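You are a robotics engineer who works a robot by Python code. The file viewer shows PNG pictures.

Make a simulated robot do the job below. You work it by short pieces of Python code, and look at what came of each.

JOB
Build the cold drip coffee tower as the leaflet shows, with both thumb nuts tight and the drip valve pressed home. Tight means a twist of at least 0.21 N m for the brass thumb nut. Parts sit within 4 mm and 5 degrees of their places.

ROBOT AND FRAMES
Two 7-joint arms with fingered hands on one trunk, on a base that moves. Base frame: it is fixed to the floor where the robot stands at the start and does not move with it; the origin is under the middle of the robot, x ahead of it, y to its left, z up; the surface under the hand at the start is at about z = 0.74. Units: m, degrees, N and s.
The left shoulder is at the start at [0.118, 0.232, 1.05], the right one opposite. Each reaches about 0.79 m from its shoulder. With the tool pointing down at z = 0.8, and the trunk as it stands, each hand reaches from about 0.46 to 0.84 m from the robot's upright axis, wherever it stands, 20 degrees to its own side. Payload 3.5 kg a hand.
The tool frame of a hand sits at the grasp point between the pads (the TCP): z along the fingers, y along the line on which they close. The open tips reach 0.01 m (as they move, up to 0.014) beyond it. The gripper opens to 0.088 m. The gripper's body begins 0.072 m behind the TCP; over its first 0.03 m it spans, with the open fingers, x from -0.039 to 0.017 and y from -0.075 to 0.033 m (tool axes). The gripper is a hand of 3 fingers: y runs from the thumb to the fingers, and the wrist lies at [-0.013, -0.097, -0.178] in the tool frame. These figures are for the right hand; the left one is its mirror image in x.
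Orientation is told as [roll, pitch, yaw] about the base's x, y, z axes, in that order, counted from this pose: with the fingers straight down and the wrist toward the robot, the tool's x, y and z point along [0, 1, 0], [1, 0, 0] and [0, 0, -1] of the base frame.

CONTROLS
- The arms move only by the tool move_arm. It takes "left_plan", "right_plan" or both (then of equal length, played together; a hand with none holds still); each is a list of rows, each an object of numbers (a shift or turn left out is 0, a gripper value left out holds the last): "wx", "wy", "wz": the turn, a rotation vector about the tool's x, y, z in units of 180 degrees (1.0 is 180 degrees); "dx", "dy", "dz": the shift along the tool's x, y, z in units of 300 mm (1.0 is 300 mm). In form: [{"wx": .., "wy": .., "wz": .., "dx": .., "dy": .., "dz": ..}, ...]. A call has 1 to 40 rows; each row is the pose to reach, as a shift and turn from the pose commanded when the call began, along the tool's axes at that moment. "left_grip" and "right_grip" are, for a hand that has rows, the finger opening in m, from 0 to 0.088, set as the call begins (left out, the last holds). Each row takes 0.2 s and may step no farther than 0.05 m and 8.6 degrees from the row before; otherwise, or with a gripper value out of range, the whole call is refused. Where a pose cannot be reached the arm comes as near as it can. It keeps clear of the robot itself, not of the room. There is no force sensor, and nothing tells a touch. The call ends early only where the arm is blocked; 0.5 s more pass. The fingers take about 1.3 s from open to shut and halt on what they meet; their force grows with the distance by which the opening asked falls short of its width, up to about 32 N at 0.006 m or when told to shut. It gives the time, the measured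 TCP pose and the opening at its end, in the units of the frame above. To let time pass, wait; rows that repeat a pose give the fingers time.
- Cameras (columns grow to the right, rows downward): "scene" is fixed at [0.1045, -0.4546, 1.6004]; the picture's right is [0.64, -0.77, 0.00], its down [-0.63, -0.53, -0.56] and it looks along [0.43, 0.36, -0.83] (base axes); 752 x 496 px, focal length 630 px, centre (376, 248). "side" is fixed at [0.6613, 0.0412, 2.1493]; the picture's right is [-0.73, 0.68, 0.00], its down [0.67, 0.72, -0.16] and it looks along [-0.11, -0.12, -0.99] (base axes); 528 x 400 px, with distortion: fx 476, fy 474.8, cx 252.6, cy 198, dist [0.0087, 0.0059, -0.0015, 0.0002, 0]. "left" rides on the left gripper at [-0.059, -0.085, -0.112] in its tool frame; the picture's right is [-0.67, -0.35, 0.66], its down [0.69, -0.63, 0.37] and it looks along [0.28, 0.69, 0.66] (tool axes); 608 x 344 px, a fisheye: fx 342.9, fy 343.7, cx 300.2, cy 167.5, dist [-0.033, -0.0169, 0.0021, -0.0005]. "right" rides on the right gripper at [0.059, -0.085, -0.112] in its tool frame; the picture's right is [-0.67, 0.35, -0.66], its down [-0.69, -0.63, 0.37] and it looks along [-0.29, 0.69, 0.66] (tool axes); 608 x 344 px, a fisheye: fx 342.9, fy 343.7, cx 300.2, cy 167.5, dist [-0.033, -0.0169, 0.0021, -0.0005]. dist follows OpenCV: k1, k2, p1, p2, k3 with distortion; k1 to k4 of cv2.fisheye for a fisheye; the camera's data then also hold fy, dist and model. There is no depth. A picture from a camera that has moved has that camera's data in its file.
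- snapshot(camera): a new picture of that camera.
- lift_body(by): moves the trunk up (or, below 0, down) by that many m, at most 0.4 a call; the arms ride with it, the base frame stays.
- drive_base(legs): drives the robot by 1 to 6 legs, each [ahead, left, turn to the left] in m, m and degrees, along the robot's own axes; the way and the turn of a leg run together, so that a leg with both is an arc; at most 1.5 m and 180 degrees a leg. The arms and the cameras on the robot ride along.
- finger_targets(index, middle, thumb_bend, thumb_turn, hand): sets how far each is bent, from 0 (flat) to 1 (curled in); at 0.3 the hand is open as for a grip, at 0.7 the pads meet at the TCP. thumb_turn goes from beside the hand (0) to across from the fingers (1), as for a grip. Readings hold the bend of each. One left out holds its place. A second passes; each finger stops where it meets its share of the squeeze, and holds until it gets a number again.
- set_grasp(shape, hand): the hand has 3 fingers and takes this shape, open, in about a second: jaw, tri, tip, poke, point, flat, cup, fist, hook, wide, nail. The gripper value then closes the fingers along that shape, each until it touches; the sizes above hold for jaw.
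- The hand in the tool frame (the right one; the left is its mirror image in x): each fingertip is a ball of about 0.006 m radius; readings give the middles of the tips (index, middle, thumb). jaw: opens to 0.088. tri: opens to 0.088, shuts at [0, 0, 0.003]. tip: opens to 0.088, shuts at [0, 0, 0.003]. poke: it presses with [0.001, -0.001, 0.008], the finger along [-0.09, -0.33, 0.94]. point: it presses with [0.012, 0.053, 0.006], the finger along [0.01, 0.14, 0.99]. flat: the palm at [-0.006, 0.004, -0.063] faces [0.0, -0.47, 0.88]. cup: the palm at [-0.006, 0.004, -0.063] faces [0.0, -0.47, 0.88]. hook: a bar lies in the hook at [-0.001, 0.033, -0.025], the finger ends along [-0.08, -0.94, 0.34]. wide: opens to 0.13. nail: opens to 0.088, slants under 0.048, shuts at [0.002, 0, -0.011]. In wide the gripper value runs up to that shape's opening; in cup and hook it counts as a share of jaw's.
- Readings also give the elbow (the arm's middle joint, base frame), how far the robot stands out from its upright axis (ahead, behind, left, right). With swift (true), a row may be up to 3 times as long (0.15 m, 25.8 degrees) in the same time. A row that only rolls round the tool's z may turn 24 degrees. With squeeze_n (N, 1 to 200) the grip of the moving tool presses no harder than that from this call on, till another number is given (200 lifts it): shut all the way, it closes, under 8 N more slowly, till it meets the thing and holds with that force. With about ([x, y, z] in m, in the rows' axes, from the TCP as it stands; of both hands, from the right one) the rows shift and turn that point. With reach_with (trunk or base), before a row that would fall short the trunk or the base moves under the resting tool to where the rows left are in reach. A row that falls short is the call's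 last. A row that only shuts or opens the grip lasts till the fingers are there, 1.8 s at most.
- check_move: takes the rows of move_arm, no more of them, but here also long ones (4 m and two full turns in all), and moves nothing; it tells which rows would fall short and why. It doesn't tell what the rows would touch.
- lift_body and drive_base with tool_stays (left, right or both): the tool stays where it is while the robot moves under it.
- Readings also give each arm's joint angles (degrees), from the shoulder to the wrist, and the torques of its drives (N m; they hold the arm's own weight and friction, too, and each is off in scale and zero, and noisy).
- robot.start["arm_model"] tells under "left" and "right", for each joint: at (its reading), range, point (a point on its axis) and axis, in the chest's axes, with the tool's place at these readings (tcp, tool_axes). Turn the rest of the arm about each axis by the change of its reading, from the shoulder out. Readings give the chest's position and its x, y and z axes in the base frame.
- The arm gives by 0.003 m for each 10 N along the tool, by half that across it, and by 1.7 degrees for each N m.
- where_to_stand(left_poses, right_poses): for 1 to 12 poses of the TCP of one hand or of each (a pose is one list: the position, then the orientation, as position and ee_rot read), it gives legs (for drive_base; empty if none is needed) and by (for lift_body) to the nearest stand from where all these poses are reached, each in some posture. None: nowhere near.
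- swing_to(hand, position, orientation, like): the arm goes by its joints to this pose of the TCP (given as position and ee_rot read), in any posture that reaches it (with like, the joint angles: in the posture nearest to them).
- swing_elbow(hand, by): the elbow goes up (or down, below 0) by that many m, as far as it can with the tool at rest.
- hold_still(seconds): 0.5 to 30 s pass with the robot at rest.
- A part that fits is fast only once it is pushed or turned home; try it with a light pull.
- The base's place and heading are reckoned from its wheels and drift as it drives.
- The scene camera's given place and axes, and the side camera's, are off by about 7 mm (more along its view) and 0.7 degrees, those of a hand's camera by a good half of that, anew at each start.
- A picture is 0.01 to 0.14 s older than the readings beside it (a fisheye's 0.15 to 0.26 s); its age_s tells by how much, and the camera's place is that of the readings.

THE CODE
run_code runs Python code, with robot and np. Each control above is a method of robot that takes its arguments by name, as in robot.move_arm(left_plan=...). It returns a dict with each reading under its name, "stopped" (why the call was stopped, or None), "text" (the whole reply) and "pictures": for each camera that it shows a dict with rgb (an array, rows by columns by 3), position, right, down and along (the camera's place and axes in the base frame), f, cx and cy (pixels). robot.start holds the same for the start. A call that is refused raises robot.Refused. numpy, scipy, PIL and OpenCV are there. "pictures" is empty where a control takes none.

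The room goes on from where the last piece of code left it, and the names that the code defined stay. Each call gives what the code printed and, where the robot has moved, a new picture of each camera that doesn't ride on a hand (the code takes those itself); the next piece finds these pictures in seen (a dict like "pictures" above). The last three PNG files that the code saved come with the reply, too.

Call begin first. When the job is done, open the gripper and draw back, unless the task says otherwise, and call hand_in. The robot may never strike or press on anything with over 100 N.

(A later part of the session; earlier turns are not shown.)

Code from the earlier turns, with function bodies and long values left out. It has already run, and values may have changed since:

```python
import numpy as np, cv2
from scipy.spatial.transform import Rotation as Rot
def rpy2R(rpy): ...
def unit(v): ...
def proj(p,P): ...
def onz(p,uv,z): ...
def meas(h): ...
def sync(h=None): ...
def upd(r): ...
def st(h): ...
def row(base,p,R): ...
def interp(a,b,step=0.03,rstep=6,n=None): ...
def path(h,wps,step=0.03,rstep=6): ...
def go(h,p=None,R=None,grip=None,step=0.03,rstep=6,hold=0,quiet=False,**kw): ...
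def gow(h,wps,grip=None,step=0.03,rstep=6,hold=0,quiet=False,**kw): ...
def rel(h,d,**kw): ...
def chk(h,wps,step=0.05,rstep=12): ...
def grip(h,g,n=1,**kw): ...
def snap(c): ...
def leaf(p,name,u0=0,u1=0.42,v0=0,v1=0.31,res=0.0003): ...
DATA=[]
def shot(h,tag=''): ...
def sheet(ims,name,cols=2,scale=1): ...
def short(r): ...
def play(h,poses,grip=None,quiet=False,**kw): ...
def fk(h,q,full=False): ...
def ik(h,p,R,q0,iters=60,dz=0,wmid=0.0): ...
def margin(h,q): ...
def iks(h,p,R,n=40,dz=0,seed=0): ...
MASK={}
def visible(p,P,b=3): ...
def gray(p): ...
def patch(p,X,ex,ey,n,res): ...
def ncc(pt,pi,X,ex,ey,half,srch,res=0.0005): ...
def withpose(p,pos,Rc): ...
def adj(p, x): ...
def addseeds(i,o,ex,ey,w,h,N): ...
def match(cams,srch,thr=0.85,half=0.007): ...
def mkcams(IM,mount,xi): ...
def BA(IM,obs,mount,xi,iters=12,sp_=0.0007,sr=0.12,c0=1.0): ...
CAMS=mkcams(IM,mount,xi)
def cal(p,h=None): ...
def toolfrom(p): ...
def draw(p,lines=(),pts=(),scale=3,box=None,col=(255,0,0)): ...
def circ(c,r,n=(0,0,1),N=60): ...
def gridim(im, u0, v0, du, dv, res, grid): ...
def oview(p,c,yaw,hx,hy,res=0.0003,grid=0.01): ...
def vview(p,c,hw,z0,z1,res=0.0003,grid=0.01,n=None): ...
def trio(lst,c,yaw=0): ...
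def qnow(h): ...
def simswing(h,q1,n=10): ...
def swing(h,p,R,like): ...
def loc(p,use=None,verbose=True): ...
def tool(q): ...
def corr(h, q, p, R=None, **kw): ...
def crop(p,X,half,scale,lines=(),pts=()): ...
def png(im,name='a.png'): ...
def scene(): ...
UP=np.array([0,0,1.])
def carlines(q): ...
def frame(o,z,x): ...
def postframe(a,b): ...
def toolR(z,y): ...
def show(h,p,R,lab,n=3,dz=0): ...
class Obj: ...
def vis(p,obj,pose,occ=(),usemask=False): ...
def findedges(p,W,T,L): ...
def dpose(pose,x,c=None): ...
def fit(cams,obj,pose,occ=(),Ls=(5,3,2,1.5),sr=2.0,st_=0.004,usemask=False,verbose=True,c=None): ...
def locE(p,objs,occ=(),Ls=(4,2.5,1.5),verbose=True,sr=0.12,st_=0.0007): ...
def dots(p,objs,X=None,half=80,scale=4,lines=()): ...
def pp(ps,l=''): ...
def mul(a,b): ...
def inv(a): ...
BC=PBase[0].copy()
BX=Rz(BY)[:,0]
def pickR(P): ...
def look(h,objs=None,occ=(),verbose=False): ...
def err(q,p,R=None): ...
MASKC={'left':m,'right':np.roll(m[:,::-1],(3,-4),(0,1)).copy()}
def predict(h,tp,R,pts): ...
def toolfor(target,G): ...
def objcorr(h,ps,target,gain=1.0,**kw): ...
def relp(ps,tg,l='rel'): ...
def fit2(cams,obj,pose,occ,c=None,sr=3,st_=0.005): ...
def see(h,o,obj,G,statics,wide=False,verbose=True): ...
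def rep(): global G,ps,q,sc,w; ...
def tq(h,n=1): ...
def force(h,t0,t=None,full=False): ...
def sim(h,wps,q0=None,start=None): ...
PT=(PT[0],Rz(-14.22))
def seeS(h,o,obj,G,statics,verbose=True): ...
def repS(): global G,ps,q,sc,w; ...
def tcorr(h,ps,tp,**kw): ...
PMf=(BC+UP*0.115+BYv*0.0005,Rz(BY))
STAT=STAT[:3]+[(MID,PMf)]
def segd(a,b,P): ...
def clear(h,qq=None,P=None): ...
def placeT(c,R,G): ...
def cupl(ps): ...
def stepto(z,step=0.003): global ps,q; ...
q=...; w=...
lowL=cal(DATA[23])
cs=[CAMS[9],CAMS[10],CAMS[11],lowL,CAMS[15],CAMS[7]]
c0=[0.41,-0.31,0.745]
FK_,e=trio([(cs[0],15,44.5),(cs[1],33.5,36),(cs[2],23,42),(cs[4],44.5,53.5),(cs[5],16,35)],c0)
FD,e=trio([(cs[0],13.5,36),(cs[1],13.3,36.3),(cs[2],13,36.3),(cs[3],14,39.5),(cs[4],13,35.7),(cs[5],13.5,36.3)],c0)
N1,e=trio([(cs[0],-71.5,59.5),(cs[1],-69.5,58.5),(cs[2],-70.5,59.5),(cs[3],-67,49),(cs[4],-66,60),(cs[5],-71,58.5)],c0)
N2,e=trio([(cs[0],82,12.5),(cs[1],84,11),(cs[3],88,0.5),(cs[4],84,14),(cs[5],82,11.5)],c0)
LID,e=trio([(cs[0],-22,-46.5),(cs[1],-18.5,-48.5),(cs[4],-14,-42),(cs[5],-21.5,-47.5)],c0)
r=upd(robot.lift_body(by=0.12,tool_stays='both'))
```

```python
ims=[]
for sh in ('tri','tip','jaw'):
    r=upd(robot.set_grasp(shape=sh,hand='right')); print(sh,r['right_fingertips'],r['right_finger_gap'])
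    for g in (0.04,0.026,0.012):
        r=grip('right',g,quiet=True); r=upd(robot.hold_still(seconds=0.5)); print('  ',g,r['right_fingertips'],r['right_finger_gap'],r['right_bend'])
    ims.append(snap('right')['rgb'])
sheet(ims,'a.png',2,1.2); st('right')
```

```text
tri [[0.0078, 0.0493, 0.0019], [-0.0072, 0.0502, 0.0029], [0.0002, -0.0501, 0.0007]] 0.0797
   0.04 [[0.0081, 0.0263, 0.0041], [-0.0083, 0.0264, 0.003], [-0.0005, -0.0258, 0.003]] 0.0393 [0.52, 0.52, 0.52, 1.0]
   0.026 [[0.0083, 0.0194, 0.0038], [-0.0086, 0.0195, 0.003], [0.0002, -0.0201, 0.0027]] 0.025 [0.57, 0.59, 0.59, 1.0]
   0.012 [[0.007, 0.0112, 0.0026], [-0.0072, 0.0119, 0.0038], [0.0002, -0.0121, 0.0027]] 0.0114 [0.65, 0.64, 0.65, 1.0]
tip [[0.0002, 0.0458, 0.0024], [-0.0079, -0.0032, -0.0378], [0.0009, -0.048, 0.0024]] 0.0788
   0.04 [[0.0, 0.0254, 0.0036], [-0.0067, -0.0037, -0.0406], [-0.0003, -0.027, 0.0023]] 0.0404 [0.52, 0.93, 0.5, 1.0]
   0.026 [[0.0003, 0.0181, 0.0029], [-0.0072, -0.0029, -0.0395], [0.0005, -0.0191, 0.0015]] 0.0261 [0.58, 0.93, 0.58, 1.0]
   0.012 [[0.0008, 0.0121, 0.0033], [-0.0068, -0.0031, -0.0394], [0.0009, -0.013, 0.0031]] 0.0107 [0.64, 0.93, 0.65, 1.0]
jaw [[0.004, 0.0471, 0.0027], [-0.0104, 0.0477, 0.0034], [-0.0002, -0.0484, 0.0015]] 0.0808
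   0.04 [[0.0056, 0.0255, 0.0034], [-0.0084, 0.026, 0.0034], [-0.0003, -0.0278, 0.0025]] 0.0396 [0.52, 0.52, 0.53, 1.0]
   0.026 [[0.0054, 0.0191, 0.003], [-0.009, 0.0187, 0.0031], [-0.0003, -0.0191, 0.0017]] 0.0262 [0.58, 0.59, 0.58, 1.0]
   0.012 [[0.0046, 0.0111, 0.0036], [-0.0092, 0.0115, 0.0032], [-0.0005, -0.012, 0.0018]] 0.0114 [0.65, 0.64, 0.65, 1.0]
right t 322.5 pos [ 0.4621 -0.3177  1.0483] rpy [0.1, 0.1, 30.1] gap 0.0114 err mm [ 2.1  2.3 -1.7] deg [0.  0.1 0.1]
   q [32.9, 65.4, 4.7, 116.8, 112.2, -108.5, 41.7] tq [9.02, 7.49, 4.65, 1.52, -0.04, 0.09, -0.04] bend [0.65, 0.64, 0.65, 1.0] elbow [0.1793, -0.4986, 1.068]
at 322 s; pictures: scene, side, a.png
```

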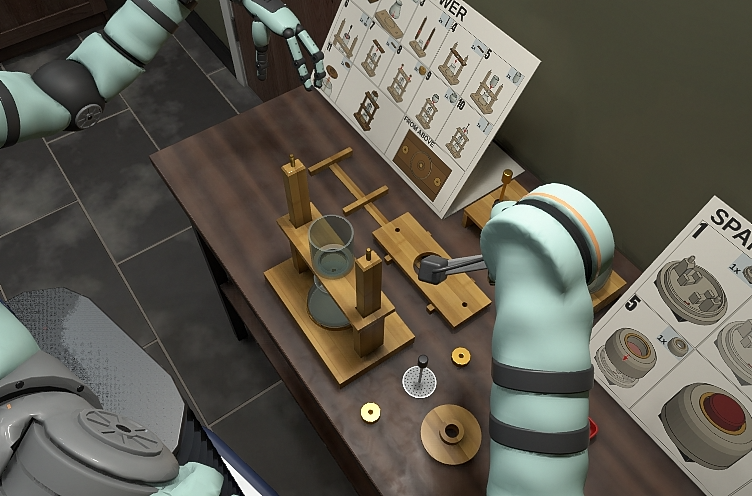

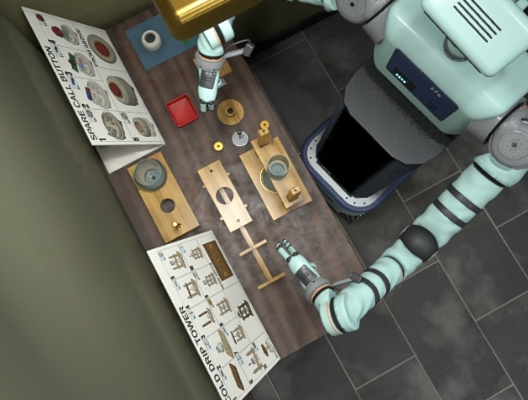

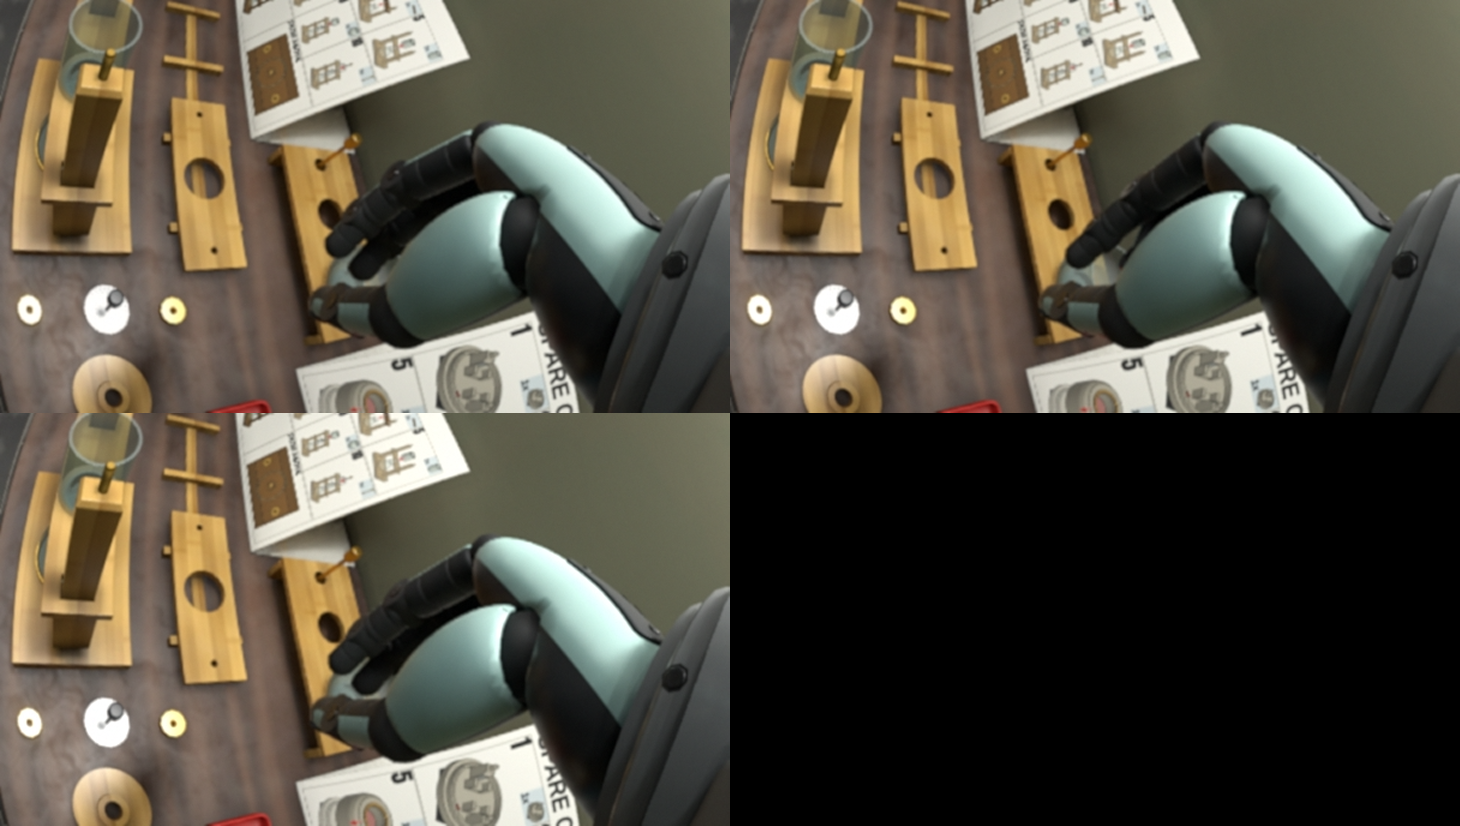

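```python
upd(robot.set_grasp(shape='tri',hand='right'))
Rf=rpy2R([0,0,25]); FK_=np.array([0.4236,-0.2740,0.822]); gp=FK_-UP*0.005-Rf[:,1]*0.001
r=gow('right',[(gp+[0.02,-0.03,0.14],Rf),(gp+[0.005,-0.01,0.07],Rf),(gp+UP*0.035,Rf)],grip=0.032,step=0.02); clear('right'); MASK['right']=MASKC['right']
q=look('right',STAT,verbose=True); err(q,gp,Rf)
def fill(ps):
    o,R=ps; n=R[:,2]; return [circ(o,0.007,n),circ(o-n*0.016,0.007,n),circ(o-n*0.080,0.0245,n)]
png(dots(q,STAT,scale=2,lines=fill((FK_,np.eye(3)))))
```

```text
right t 326.2 pos [ 0.4228 -0.2732  0.8503] rpy [0.2, 0.1, 25.0] gap 0.0318 err mm [ 0.1  1.2 -1.7] deg [ 0.1  0.2 -0. ]
   q [8.6, 40.2, -2.1, 124.5, 71.6, -93.7, 30.9] tq [6.61, 4.88, 3.8, 3.46, -0.07, 0.2, 0.02] bend [0.55, 0.56, 0.55, 1.0] elbow [0.0913, -0.432, 0.9301]
  clearance mm: upper 300 fore 96 wrist 64 cam 81
locE n 332 med 0.19 [-0.02  0.01 -0.04] [ 0.1 -1.1 -0.3]
  err mm [ 0.2  1.8 34.2] [ 0.09  0.06 -0.12] true-cmd [ 0.2  1.8 -0.8]
at 327 s; pictures: scene, side, a.png
```

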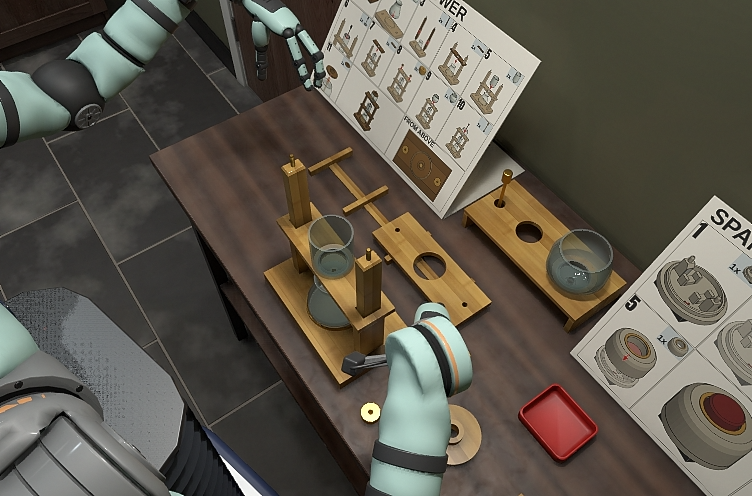

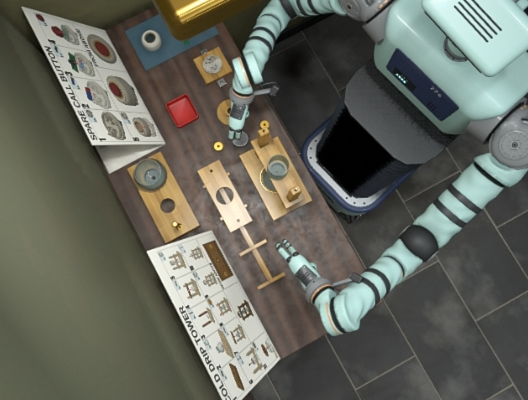

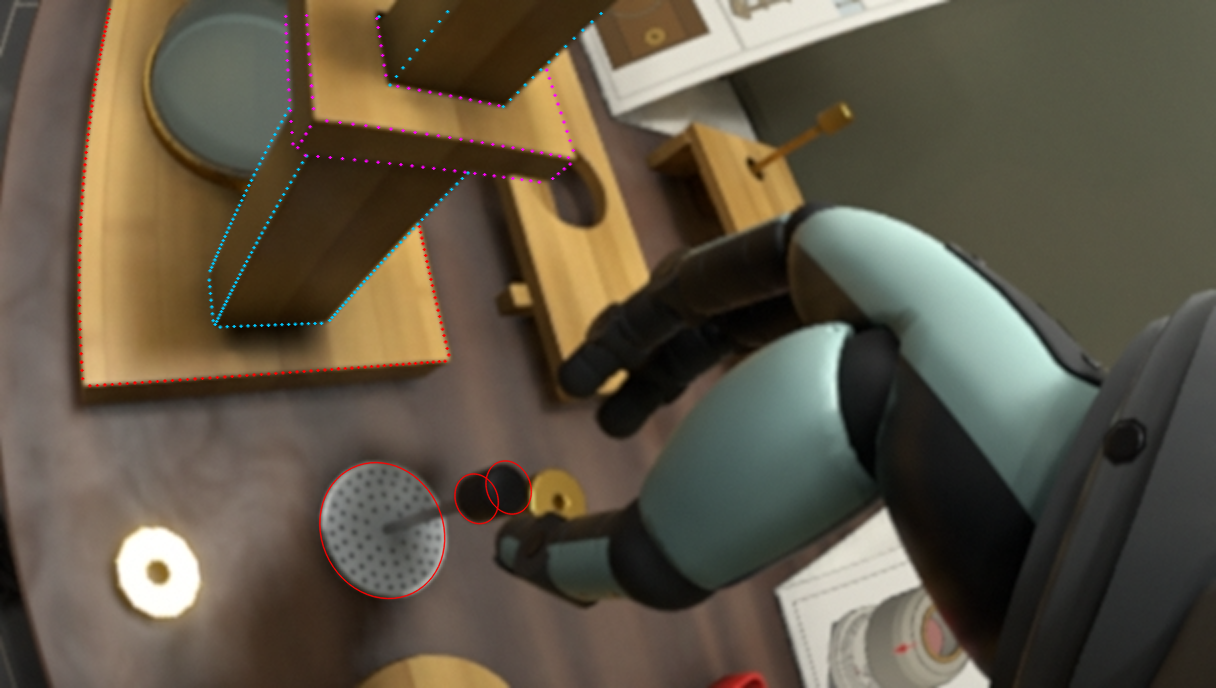

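```python
for dz in (0.01,0.002,0.0):
    corr('right',q,gp+[0,0,dz],Rf,step=0.008,quiet=True); q=look('right',STAT); err(q,gp,Rf)
if np.abs(q['P']-gp).max()>0.001:
    corr('right',q,gp,None,quiet=True); q=look('right',STAT); err(q,gp,Rf)
r=grip('right',0.0,squeeze_n=6); print(r['right_fingertips'])
q=look('right',STAT); G=mul(inv((q['P'],q['R'])),(FK_,np.eye(3)))
im1=crop(q,FK_-UP*0.03,90,4,fill((FK_,np.eye(3))))
rel('right',[0,0,0.03],step=0.006)
q=look('right',STAT); ps=mul((q['P'],q['R']),G); print(q['tips'].tolist())
sheet([im1,crop(q,ps[0]-UP*0.03,90,4,fill(ps))],'a.png')
```

```text
err mm [ 1.5  0.3 10.1] [ 0.14  0.1  -0.06] true-cmd [ 1.7  2.2 -0.6]
  err mm [-0.5  0.7  2.3] [-0.14 -0.05  0.19] true-cmd [ 1.1  2.9 -0.4]
  err mm [ 1.  -0.5  0.5] [-0.13 -0.07  0.2 ] true-cmd [2.2 2.4 0.1]
  err mm [-0.8  0.6 -0. ] [-0.11 -0.08  0.19] true-cmd [1.4 3.  0.1]
right t 333.1 pos [ 0.4229 -0.2737  0.8168] rpy [-0.2, 0.0, 25.2] gap 0.0069 err mm [ 2.4  3.1 -0.1] deg [-0.1  0.   0.2]
   q [6.1, 37.5, -3.8, 120.8, 66.2, -87.5, 24.4] tq [5.63, 4.96, 3.57, 4.06, 0.04, 0.14, 0.02] bend [0.67, 0.67, 0.66, 1.0] elbow [0.0768, -0.4204, 0.9169]
[[0.007, 0.0088, 0.004], [-0.0074, 0.0087, 0.0029], [0.0004, -0.011, 0.0029]]
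right t 335.1 pos [ 0.4209 -0.2742  0.846 ] rpy [-0.2, 0.0, 25.2] gap 0.0051 err mm [ 0.4  2.6 -0.9] deg [-0.1  0.   0.2]
   q [7.7, 39.9, -2.0, 124.4, 71.0, -92.7, 29.4] tq [6.65, 5.45, 3.51, 3.84, 0.07, 0.17, -0.02] bend [0.67, 0.67, 0.68, 1.0] elbow [0.0868, -0.4311, 0.9216]
[[0.0073, 0.0096, 0.0037], [-0.0068, 0.0097, 0.0043], [0.0004, -0.011, 0.0029]]
at 336 s; pictures: scene, side, a.png
```

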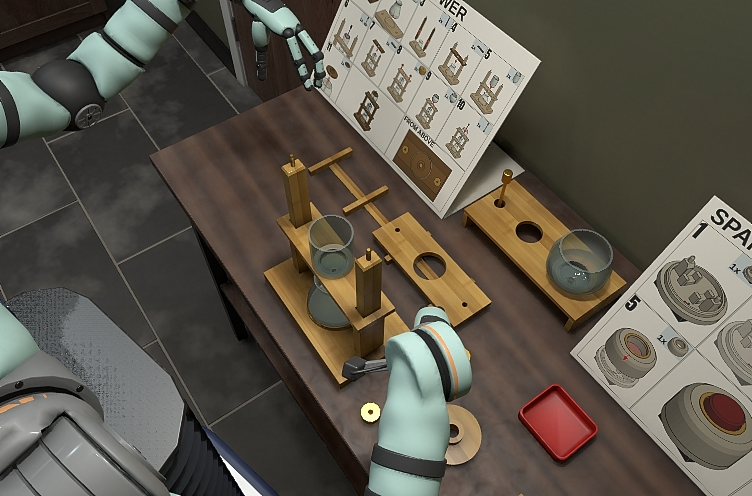

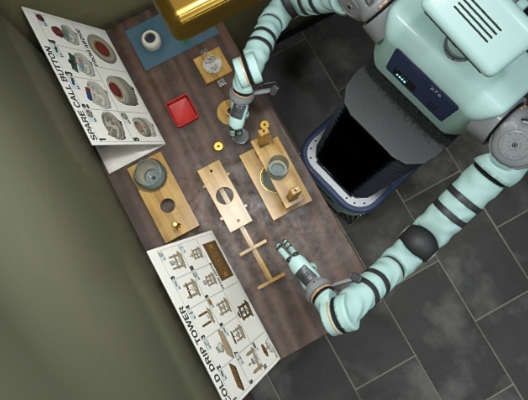

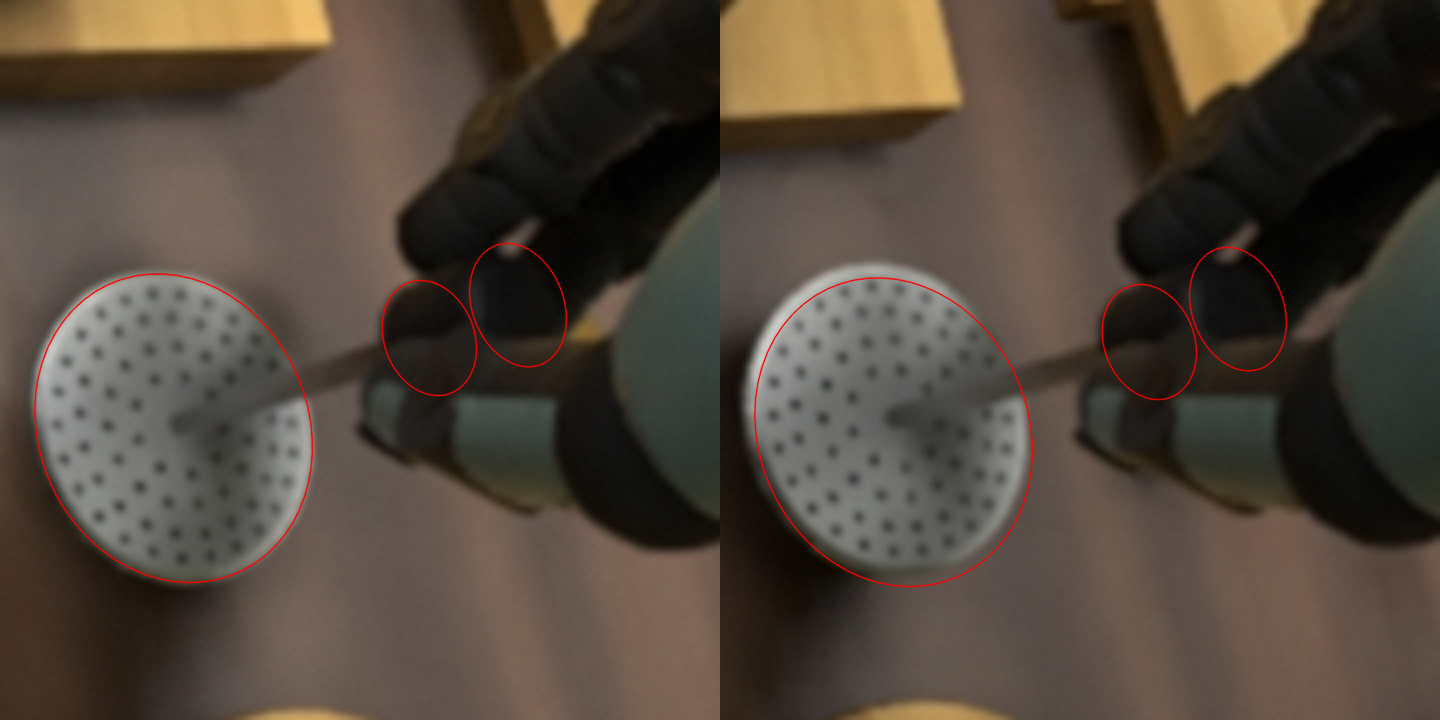

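```python
Rt=rpy2R([0,0,15]); CUPc=PMf[0]+np.array([0.0005,0,0.0655])
T=placeT(CUPc+UP*(0.080+0.016),Rt,G)
r=gow('right',[(np.array([0.45,-0.29,0.92]),Rf),(np.array([0.53,-0.22,1.05]),Rt),(T[0]+UP*0.01+BX*0.07,Rt),T],step=0.02); assert not r.get('bad'); clear('right')
go('left',[0.60,0.05,1.0],rpy2R([-18,-15,-92]))
q=look('right',STAT,verbose=True); w=look('left',STAT,verbose=True); ps=mul((q['P'],q['R']),G)
rim=[circ(CUPc,0.029),circ(CUPc,0.0265)]
sheet([crop(q,ps[0]-UP*0.08,70,5,fill(ps)+rim),crop(w,ps[0]-UP*0.06,70,5,fill(ps)+rim),oview(q,ps[0]-UP*0.08,0,0.035,0.035,0.0001,0.005),oview(w,ps[0]-UP*0.08,0,0.035,0.035,0.0001,0.005)],'a.png')
print(ps[0]-CUPc)
```

```text
right t 340.4 pos [ 0.431  -0.1041  1.0398] rpy [0.0, -0.1, 15.2] gap 0.0052 err mm [-0.7  2.8  1.4] deg [ 0.  -0.1  0.2]
   q [65.5, 48.1, -36.5, 132.2, 100.9, -129.2, 109.2] tq [11.91, 3.71, 4.79, 1.04, -0.46, -0.08, 0.04] bend [0.67, 0.67, 0.67, 1.0] elbow [0.3127, -0.3957, 1.0903]
  clearance mm: upper 176 fore 120 wrist 100 cam 158
EXTRA {'left hand out of reach, approached as far as the arm can': 'row 3 (row 3: the arm is stretched; short by 0.012 m and 2.0 degrees)'}
left t 341.7 pos [0.5953 0.0573 1.0014] rpy [-17.4, -15.0, -89.8] gap 0.0812 err mm [0. 0. 0.] deg [0. 0. 0.]
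   q [88.1, 13.5, 10.2, 14.2, 106.5, -127.8, -27.7] tq [20.19, 3.83, -0.17, 3.22, 0.49, 0.63, 0.05] bend [0.35, 0.33, 0.33, 0.98] elbow [0.3689, 0.2143, 1.1497]
locE n 445 med 0.21 [ 0.01  0.07 -0.11] [-0.6 -0.5 -0.3]
locE n 837 med 0.21 [-0.04 -0.03  0.03] [ 0.2 -0.2 -0.1]
[-0.0001  0.003   0.0974]
at 343 s; pictures: scene, side, a.png
```

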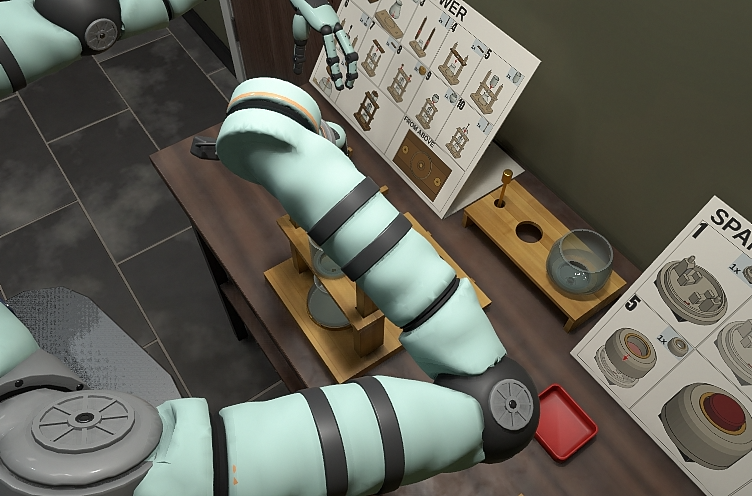

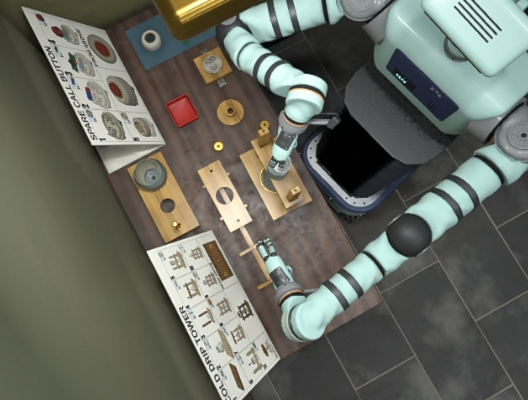

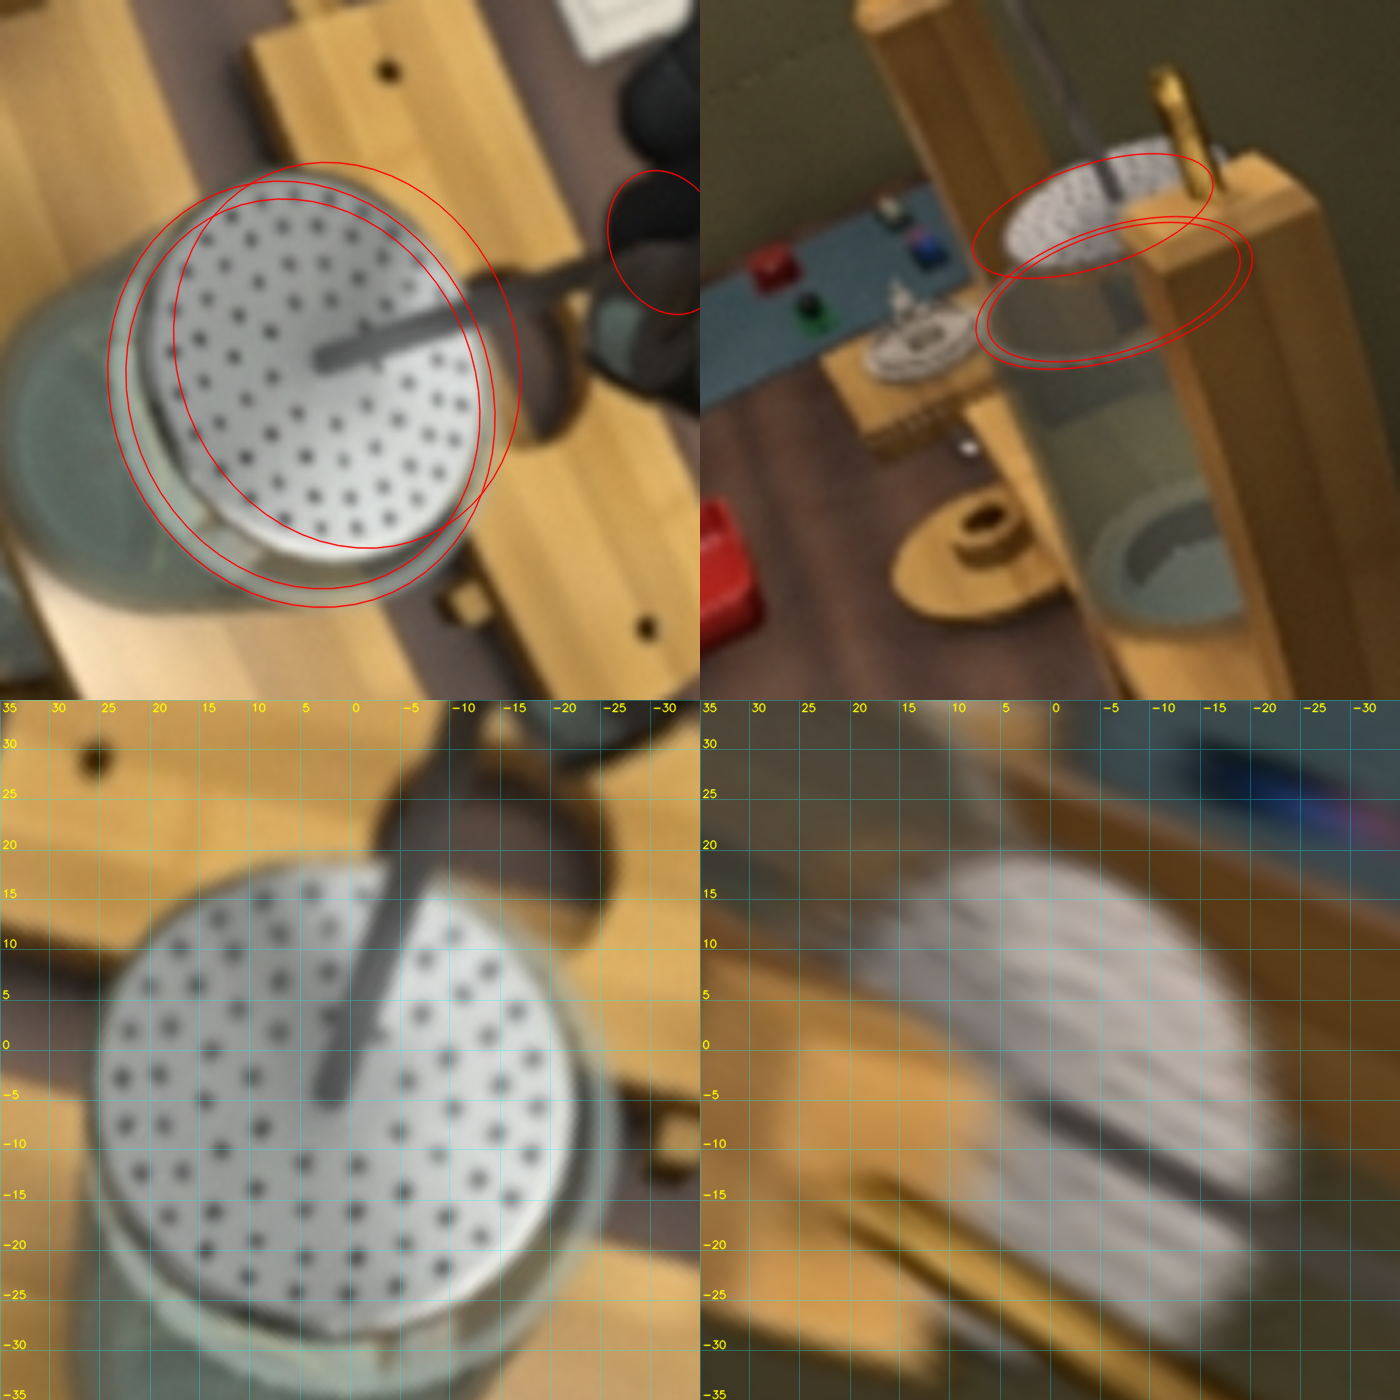

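```python
def rotfromto(a,b):
    a=unit(a);b=unit(b); c=np.cross(a,b); return Rot.from_rotvec(c/max(np.linalg.norm(c),1e-12)*np.arcsin(min(1,np.linalg.norm(c)))).as_matrix()
D0=ps[0]-UP*0.08+np.array([-0.0047,0.0018,0]); uv0=proj(q,D0); ui=np.round(uv0).astype(int)
gsm=lambda p: cv2.cvtColor(p['rgb'],cv2.COLOR_RGB2GRAY).astype(np.float32)
hp=lambda g: g-cv2.GaussianBlur(g,(0,0),3)
TPL=hp(gsm(q))[ui[1]-24:ui[1]+25,ui[0]-24:ui[0]+25].copy(); Gk=G[0].copy()
def disc(q):
    g=hp(gsm(q))[ui[1]-44:ui[1]+45,ui[0]-44:ui[0]+45]; c=cv2.matchTemplate(g,TPL,cv2.TM_CCOEFF_NORMED); _,v,_,(i,j)=cv2.minMaxLoc(c)
    i=int(np.clip(i,1,39)); j=int(np.clip(j,1,39))
    du=i-20+0.5*(c[j,i-1]-c[j,i+1])/(c[j,i-1]+c[j,i+1]-2*c[j,i]); dv=j-20+0.5*(c[j-1,i]-c[j+1,i])/(c[j-1,i]+c[j+1,i]-2*c[j,i])
    K=q['P']+q['R']@Gk; D=onz(q,uv0+[du,dv],K[2]-0.080); R=rotfromto(UP,K-D)
    print('disc score %.2f'%v,'px',round(du,1),round(dv,1),'disc-cup',((D-CUPc)*1000).round(1),'knob-cup',((K-CUPc)*1000).round(1)); return (K,R),D
ps,D=disc(q)
for z in (0.011,0.006):
    objcorr('right',ps,(CUPc+UP*(0.08+z),np.eye(3)),step=0.004,rstep=1,quiet=True); q=look('right',STAT); ps,D=disc(q)
w=look('left',STAT)
sheet([crop(q,ps[0]-UP*0.08,70,5,fill(ps)+rim),crop(w,ps[0]-UP*0.06,70,5,fill(ps)+rim)],'a.png')
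```

```text
disc score 1.00 px -0.0 -0.0 disc-cup [-4.8  4.8 17.4] knob-cup [-0.1  3.  97.4]
disc score 0.92 px 2.7 -1.2 disc-cup [ 2.4 -1.5 11. ] knob-cup [ 0.5 -0.8 91. ]
disc score 0.94 px 2.9 -1.3 disc-cup [1.6 0.3 5.3] knob-cup [ 1.4  0.1 85.3]
at 346 s; pictures: scene, side, a.png
```

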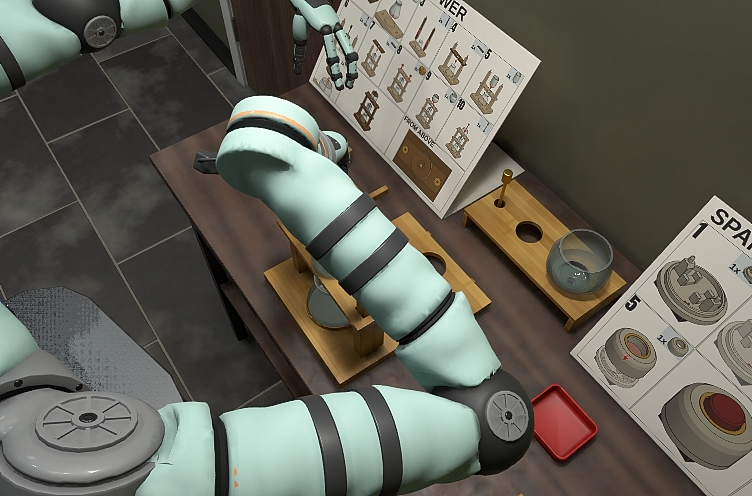

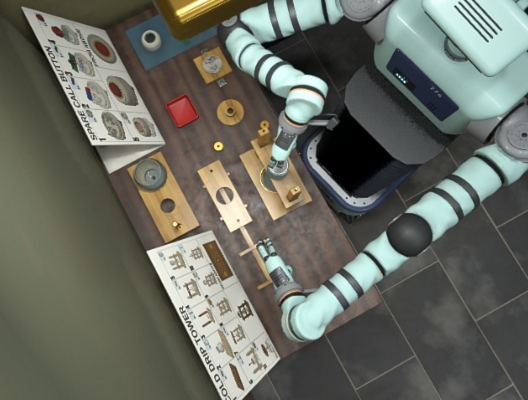

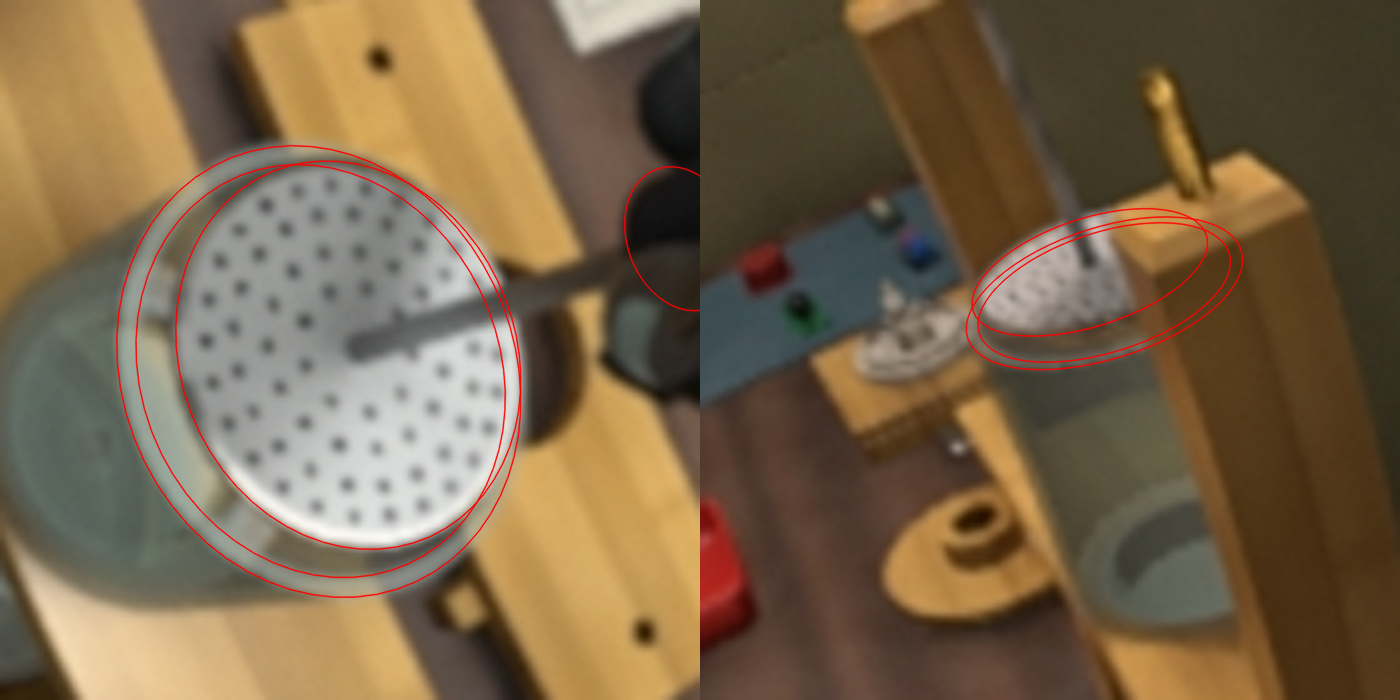

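```python
for z in (0.003,-0.005,-0.02,-0.04,-0.055):
    tcorr('right',ps,CUPc+UP*(0.08+z)-np.r_[(D-ps[0])[:2],0]*0.7,step=0.003,quiet=True); q=look('right',STAT); ps,D=disc(q)
    if np.linalg.norm((D-ps[0])[:2])>0.003: print('tilted'); break
clear('right'); w=look('left',STAT); t0=tq('right',2)
sheet([crop(q,ps[0]-UP*0.06,90,4,fill(ps)+rim),crop(w,ps[0]-UP*0.04,70,5,fill(ps)+rim)],'a.png')
```

```text
disc score 0.95 px 2.9 -1.2 disc-cup [0.5 0.9 2.9] knob-cup [ 0.3  0.8 82.9]
disc score 0.93 px 2.9 -1.3 disc-cup [-0.1 -0.6 -5.4] knob-cup [-0.5 -0.8 74.6]
disc score 0.89 px 3.1 -1.3 disc-cup [  0.2  -0.1 -19.9] knob-cup [-0.2 -0.2 60.1]
disc score 0.63 px 2.5 -3.2 disc-cup [  0.6   1.  -40.4] knob-cup [-0.3 -0.2 39.6]
disc score 0.62 px 5.5 -1.7 disc-cup [  1.   -1.7 -54.3] knob-cup [-0.9 -1.  25.7]
  clearance mm: upper 182 fore 72 wrist 42 cam 116
at 356 s; pictures: scene, side, a.png
```

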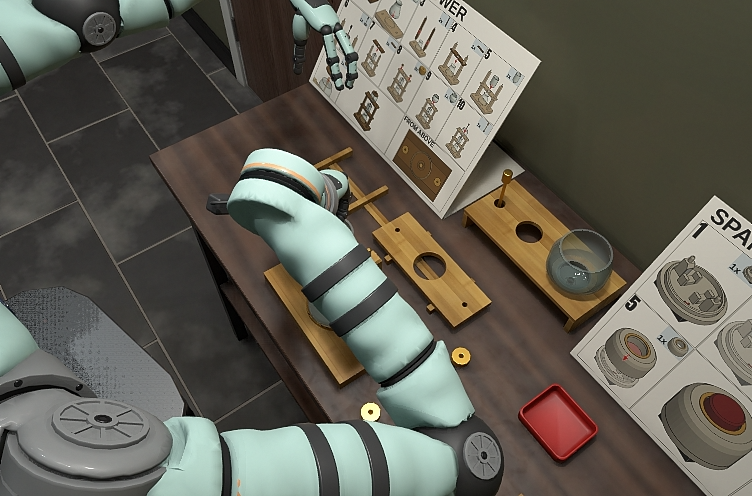

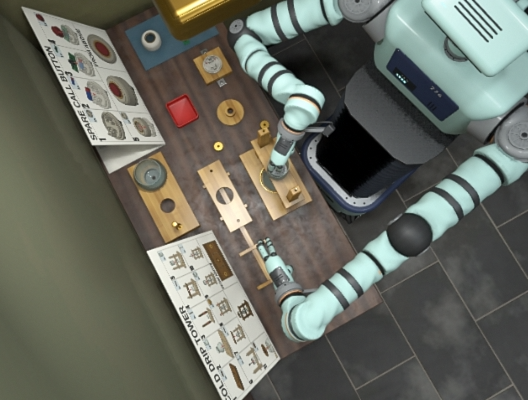

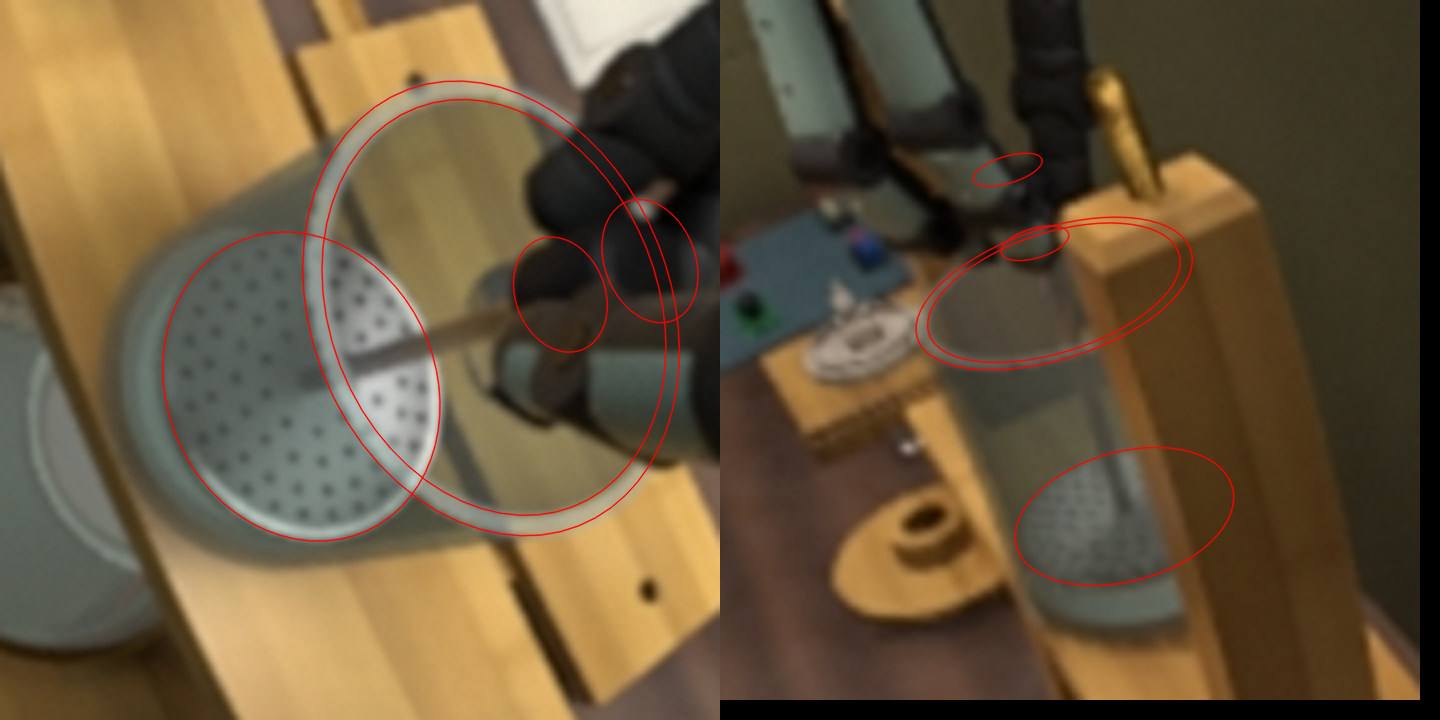

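```python
for z in (-0.058,-0.060,-0.0615,-0.063,-0.0645):
    tcorr('right',ps,CUPc+UP*(0.08+z)-np.r_[(D-ps[0])[:2],0]*0.7,step=0.002,quiet=True); q=look('right',STAT); ps,D=disc(q); F=force('right',t0); print(F,q['tips'].tolist())
    if F[2]>1.5: break
w=look('left',STAT)
sheet([crop(q,ps[0]-UP*0.06,90,4,fill(ps)+rim),crop(w,ps[0]-UP*0.04,70,5,fill(ps)+rim)],'a.png')
```

```text
disc score 0.62 px 5.5 -1.6 disc-cup [  0.7  -0.2 -58.6] knob-cup [-1.2  0.4 21.4]
[-0.   0.  -0.2] [[0.0074, 0.0085, 0.0025], [-0.0082, 0.0087, 0.0041], [-0.001, -0.0114, 0.0039]]
disc score 0.67 px 4.4 -0.2 disc-cup [ -1.4  -0.1 -58.9] knob-cup [-2.   0.8 21.1]
[0.1 0.3 0.4] [[0.0074, 0.0085, 0.0025], [-0.0082, 0.0087, 0.0041], [-0.001, -0.0114, 0.0039]]
disc score 0.68 px 4.1 -0.2 disc-cup [ -0.1  -0.1 -60.7] knob-cup [-0.7  0.8 19.3]
[1.  1.  4.7] [[0.0074, 0.0085, 0.0025], [-0.0071, 0.0093, 0.0037], [0.0003, -0.012, 0.0024]]
at 360 s; pictures: scene, side, a.png
```

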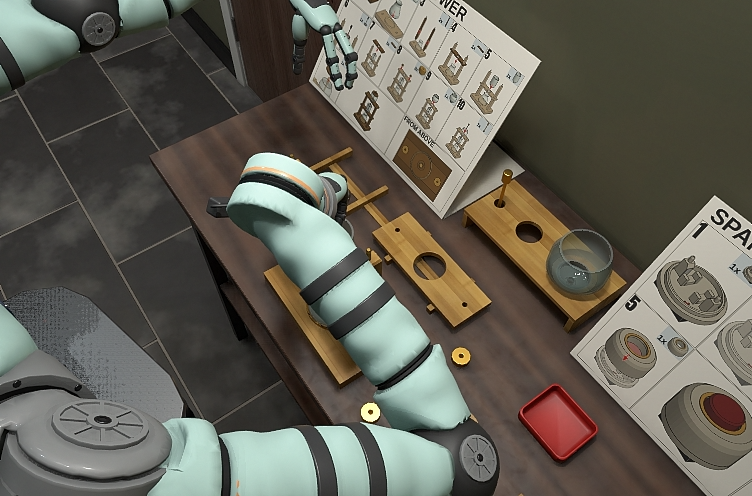

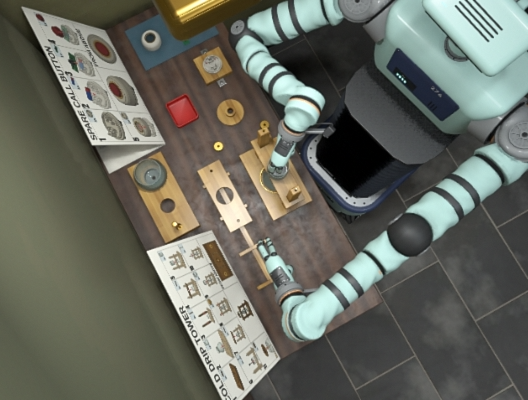

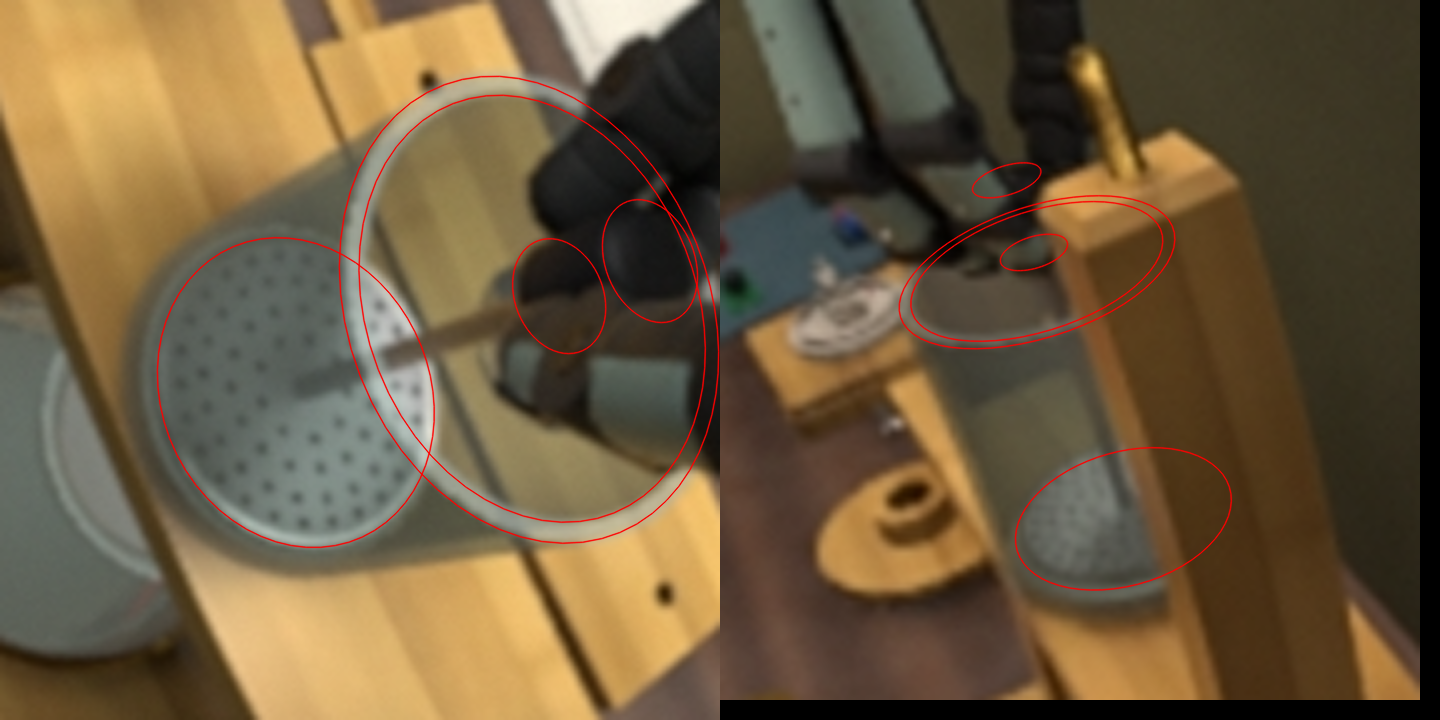

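```python
rel('right',[0,0,0.001],quiet=True)
grip('right',0.03,quiet=True)
rel('right',[0,0,0.04],step=0.008,quiet=True)
q=look('right',STAT); w=look('left',STAT); FILf=(CUPc+UP*0.0205,np.eye(3))
sheet([crop(q,FILf[0]-UP*0.04,90,4,fill(FILf)+rim),crop(w,FILf[0]-UP*0.04,70,5,fill(FILf)+rim)],'a.png')
rel('right',[0,0,0.06],step=0.02)
Rs=rpy2R([0,0,-14.24]); gp=PT[0]+np.array([0,0,-0.0022])
for h in ('right','left'):
    print(h)
    wps=[(np.array([0.58,-0.17,1.06]),Rs),(gp+UP*0.06,Rs),(gp,Rs),(gp+UP*0.1,Rs),(np.array([0.57,-0.16,1.06]),Rs),(BC+UP*0.29,Rs),(BC+UP*0.237,Rs)]
    qq=sim(h,wps[:3]); clear(h,qq); sim(h,wps[3:],qq,wps[2])
```

```text
right t 365.7 pos [ 0.4292 -0.107   1.0618] rpy [-1.3, -1.8, 15.1] gap 0.0271 err mm [-1.2  1.9  1. ] deg [-0.1 -0.1  0.1]
   q [69.2, 49.9, -36.5, 132.9, 104.2, -130.5, 111.3] tq [11.0, 3.16, 4.89, 0.67, -0.58, -0.09, -0.02] bend [0.57, 0.56, 0.58, 1.0] elbow [0.3147, -0.3991, 1.1146]
right
   [ 0.58 -0.17  1.06] [  72.   44.  -36.   98.   89. -130.  109.] err 0.0 minmargin 15 elbow [ 0.33 -0.37  1.11] wrist [ 0.48 -0.16  1.24]
   [ 0.579 -0.172  0.821] [ 50.  37. -47.  90.  50. -94.  95.] err 0.0 minmargin 37 elbow [ 0.28 -0.37  1.  ] wrist [ 0.48 -0.16  1.  ]
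   [ 0.579 -0.172  0.761] [ 48.  34. -51.  82.  42. -83.  93.] err 0.0 minmargin 56 elbow [ 0.27 -0.35  0.98] wrist [ 0.48 -0.16  0.94]
  clearance mm: upper 148 fore -39 wrist 23 cam 52
   [ 0.579 -0.172  0.861] [  52.   38.  -44.   94.   56. -101.   97.] err 0.0 minmargin 50 elbow [ 0.29 -0.37  1.01] wrist [ 0.48 -0.16  1.04]
   [ 0.57 -0.16  1.06] [  72.   42.  -36.  100.   91. -134.  113.] err 0.0 minmargin 30 elbow [ 0.33 -0.36  1.11] wrist [ 0.47 -0.15  1.24]
   [ 0.432 -0.108  1.057] [  85.   51.  -55.  129.  118. -143.  156.] err 0.0 minmargin 15 elbow [ 0.33 -0.38  1.18] wrist [ 0.34 -0.1   1.24]
   [ 0.432 -0.108  1.004] [  76.   48.  -56.  130.  107. -143.  155.] err 0.0 minmargin 14 elbow [ 0.33 -0.38  1.13] wrist [ 0.34 -0.1   1.18]
left
   [ 0.58 -0.17  1.06] [  91.  -16.  -12.   46.   38. -106.   66.] err 0.0001 minmargin 7 elbow [0.31 0.07 1.13] wrist [ 0.49 -0.13  1.24]
   [ 0.579 -0.172  0.821] [ 77. -19. -32.  23.  23. -63.  60.] err 0.0 minmargin 4 elbow [0.29 0.06 1.06] wrist [ 0.49 -0.14  1.  ]
   [ 0.579 -0.172  0.761] [ 80. -14. -85.  22.  59. -50.  74.] err 0.0285 minmargin 1 elbow [0.29 0.08 1.05] wrist [ 0.47 -0.12  0.94]
  clearance mm: upper 121 fore -13 wrist 43 cam 23
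   [ 0.579 -0.172  0.861] [ 95.  -6. -92.  37.  80. -59.  79.] err 0.0 minmargin 4 elbow [0.33 0.09 1.12] wrist [ 0.49 -0.14  1.04]
   [ 0.57 -0.16  1.06] [113.   9. -82.  55.  97. -80.  84.] err 0.0 minmargin 19 elbow [0.35 0.13 1.24] wrist [ 0.48 -0.12  1.24]
   [ 0.432 -0.108  1.057] [119.  26. -86. 102.  98. -88. 119.] err 0.0 minmargin 36 elbow [0.35 0.21 1.3 ] wrist [ 0.34 -0.07  1.24]
   [ 0.432 -0.108  1.004] [114.  24. -90. 103.  91. -86. 122.] err 0.0 minmargin 41 elbow [0.36 0.2  1.27] wrist [ 0.34 -0.07  1.18]
at 366 s; pictures: scene, side, a.png
```

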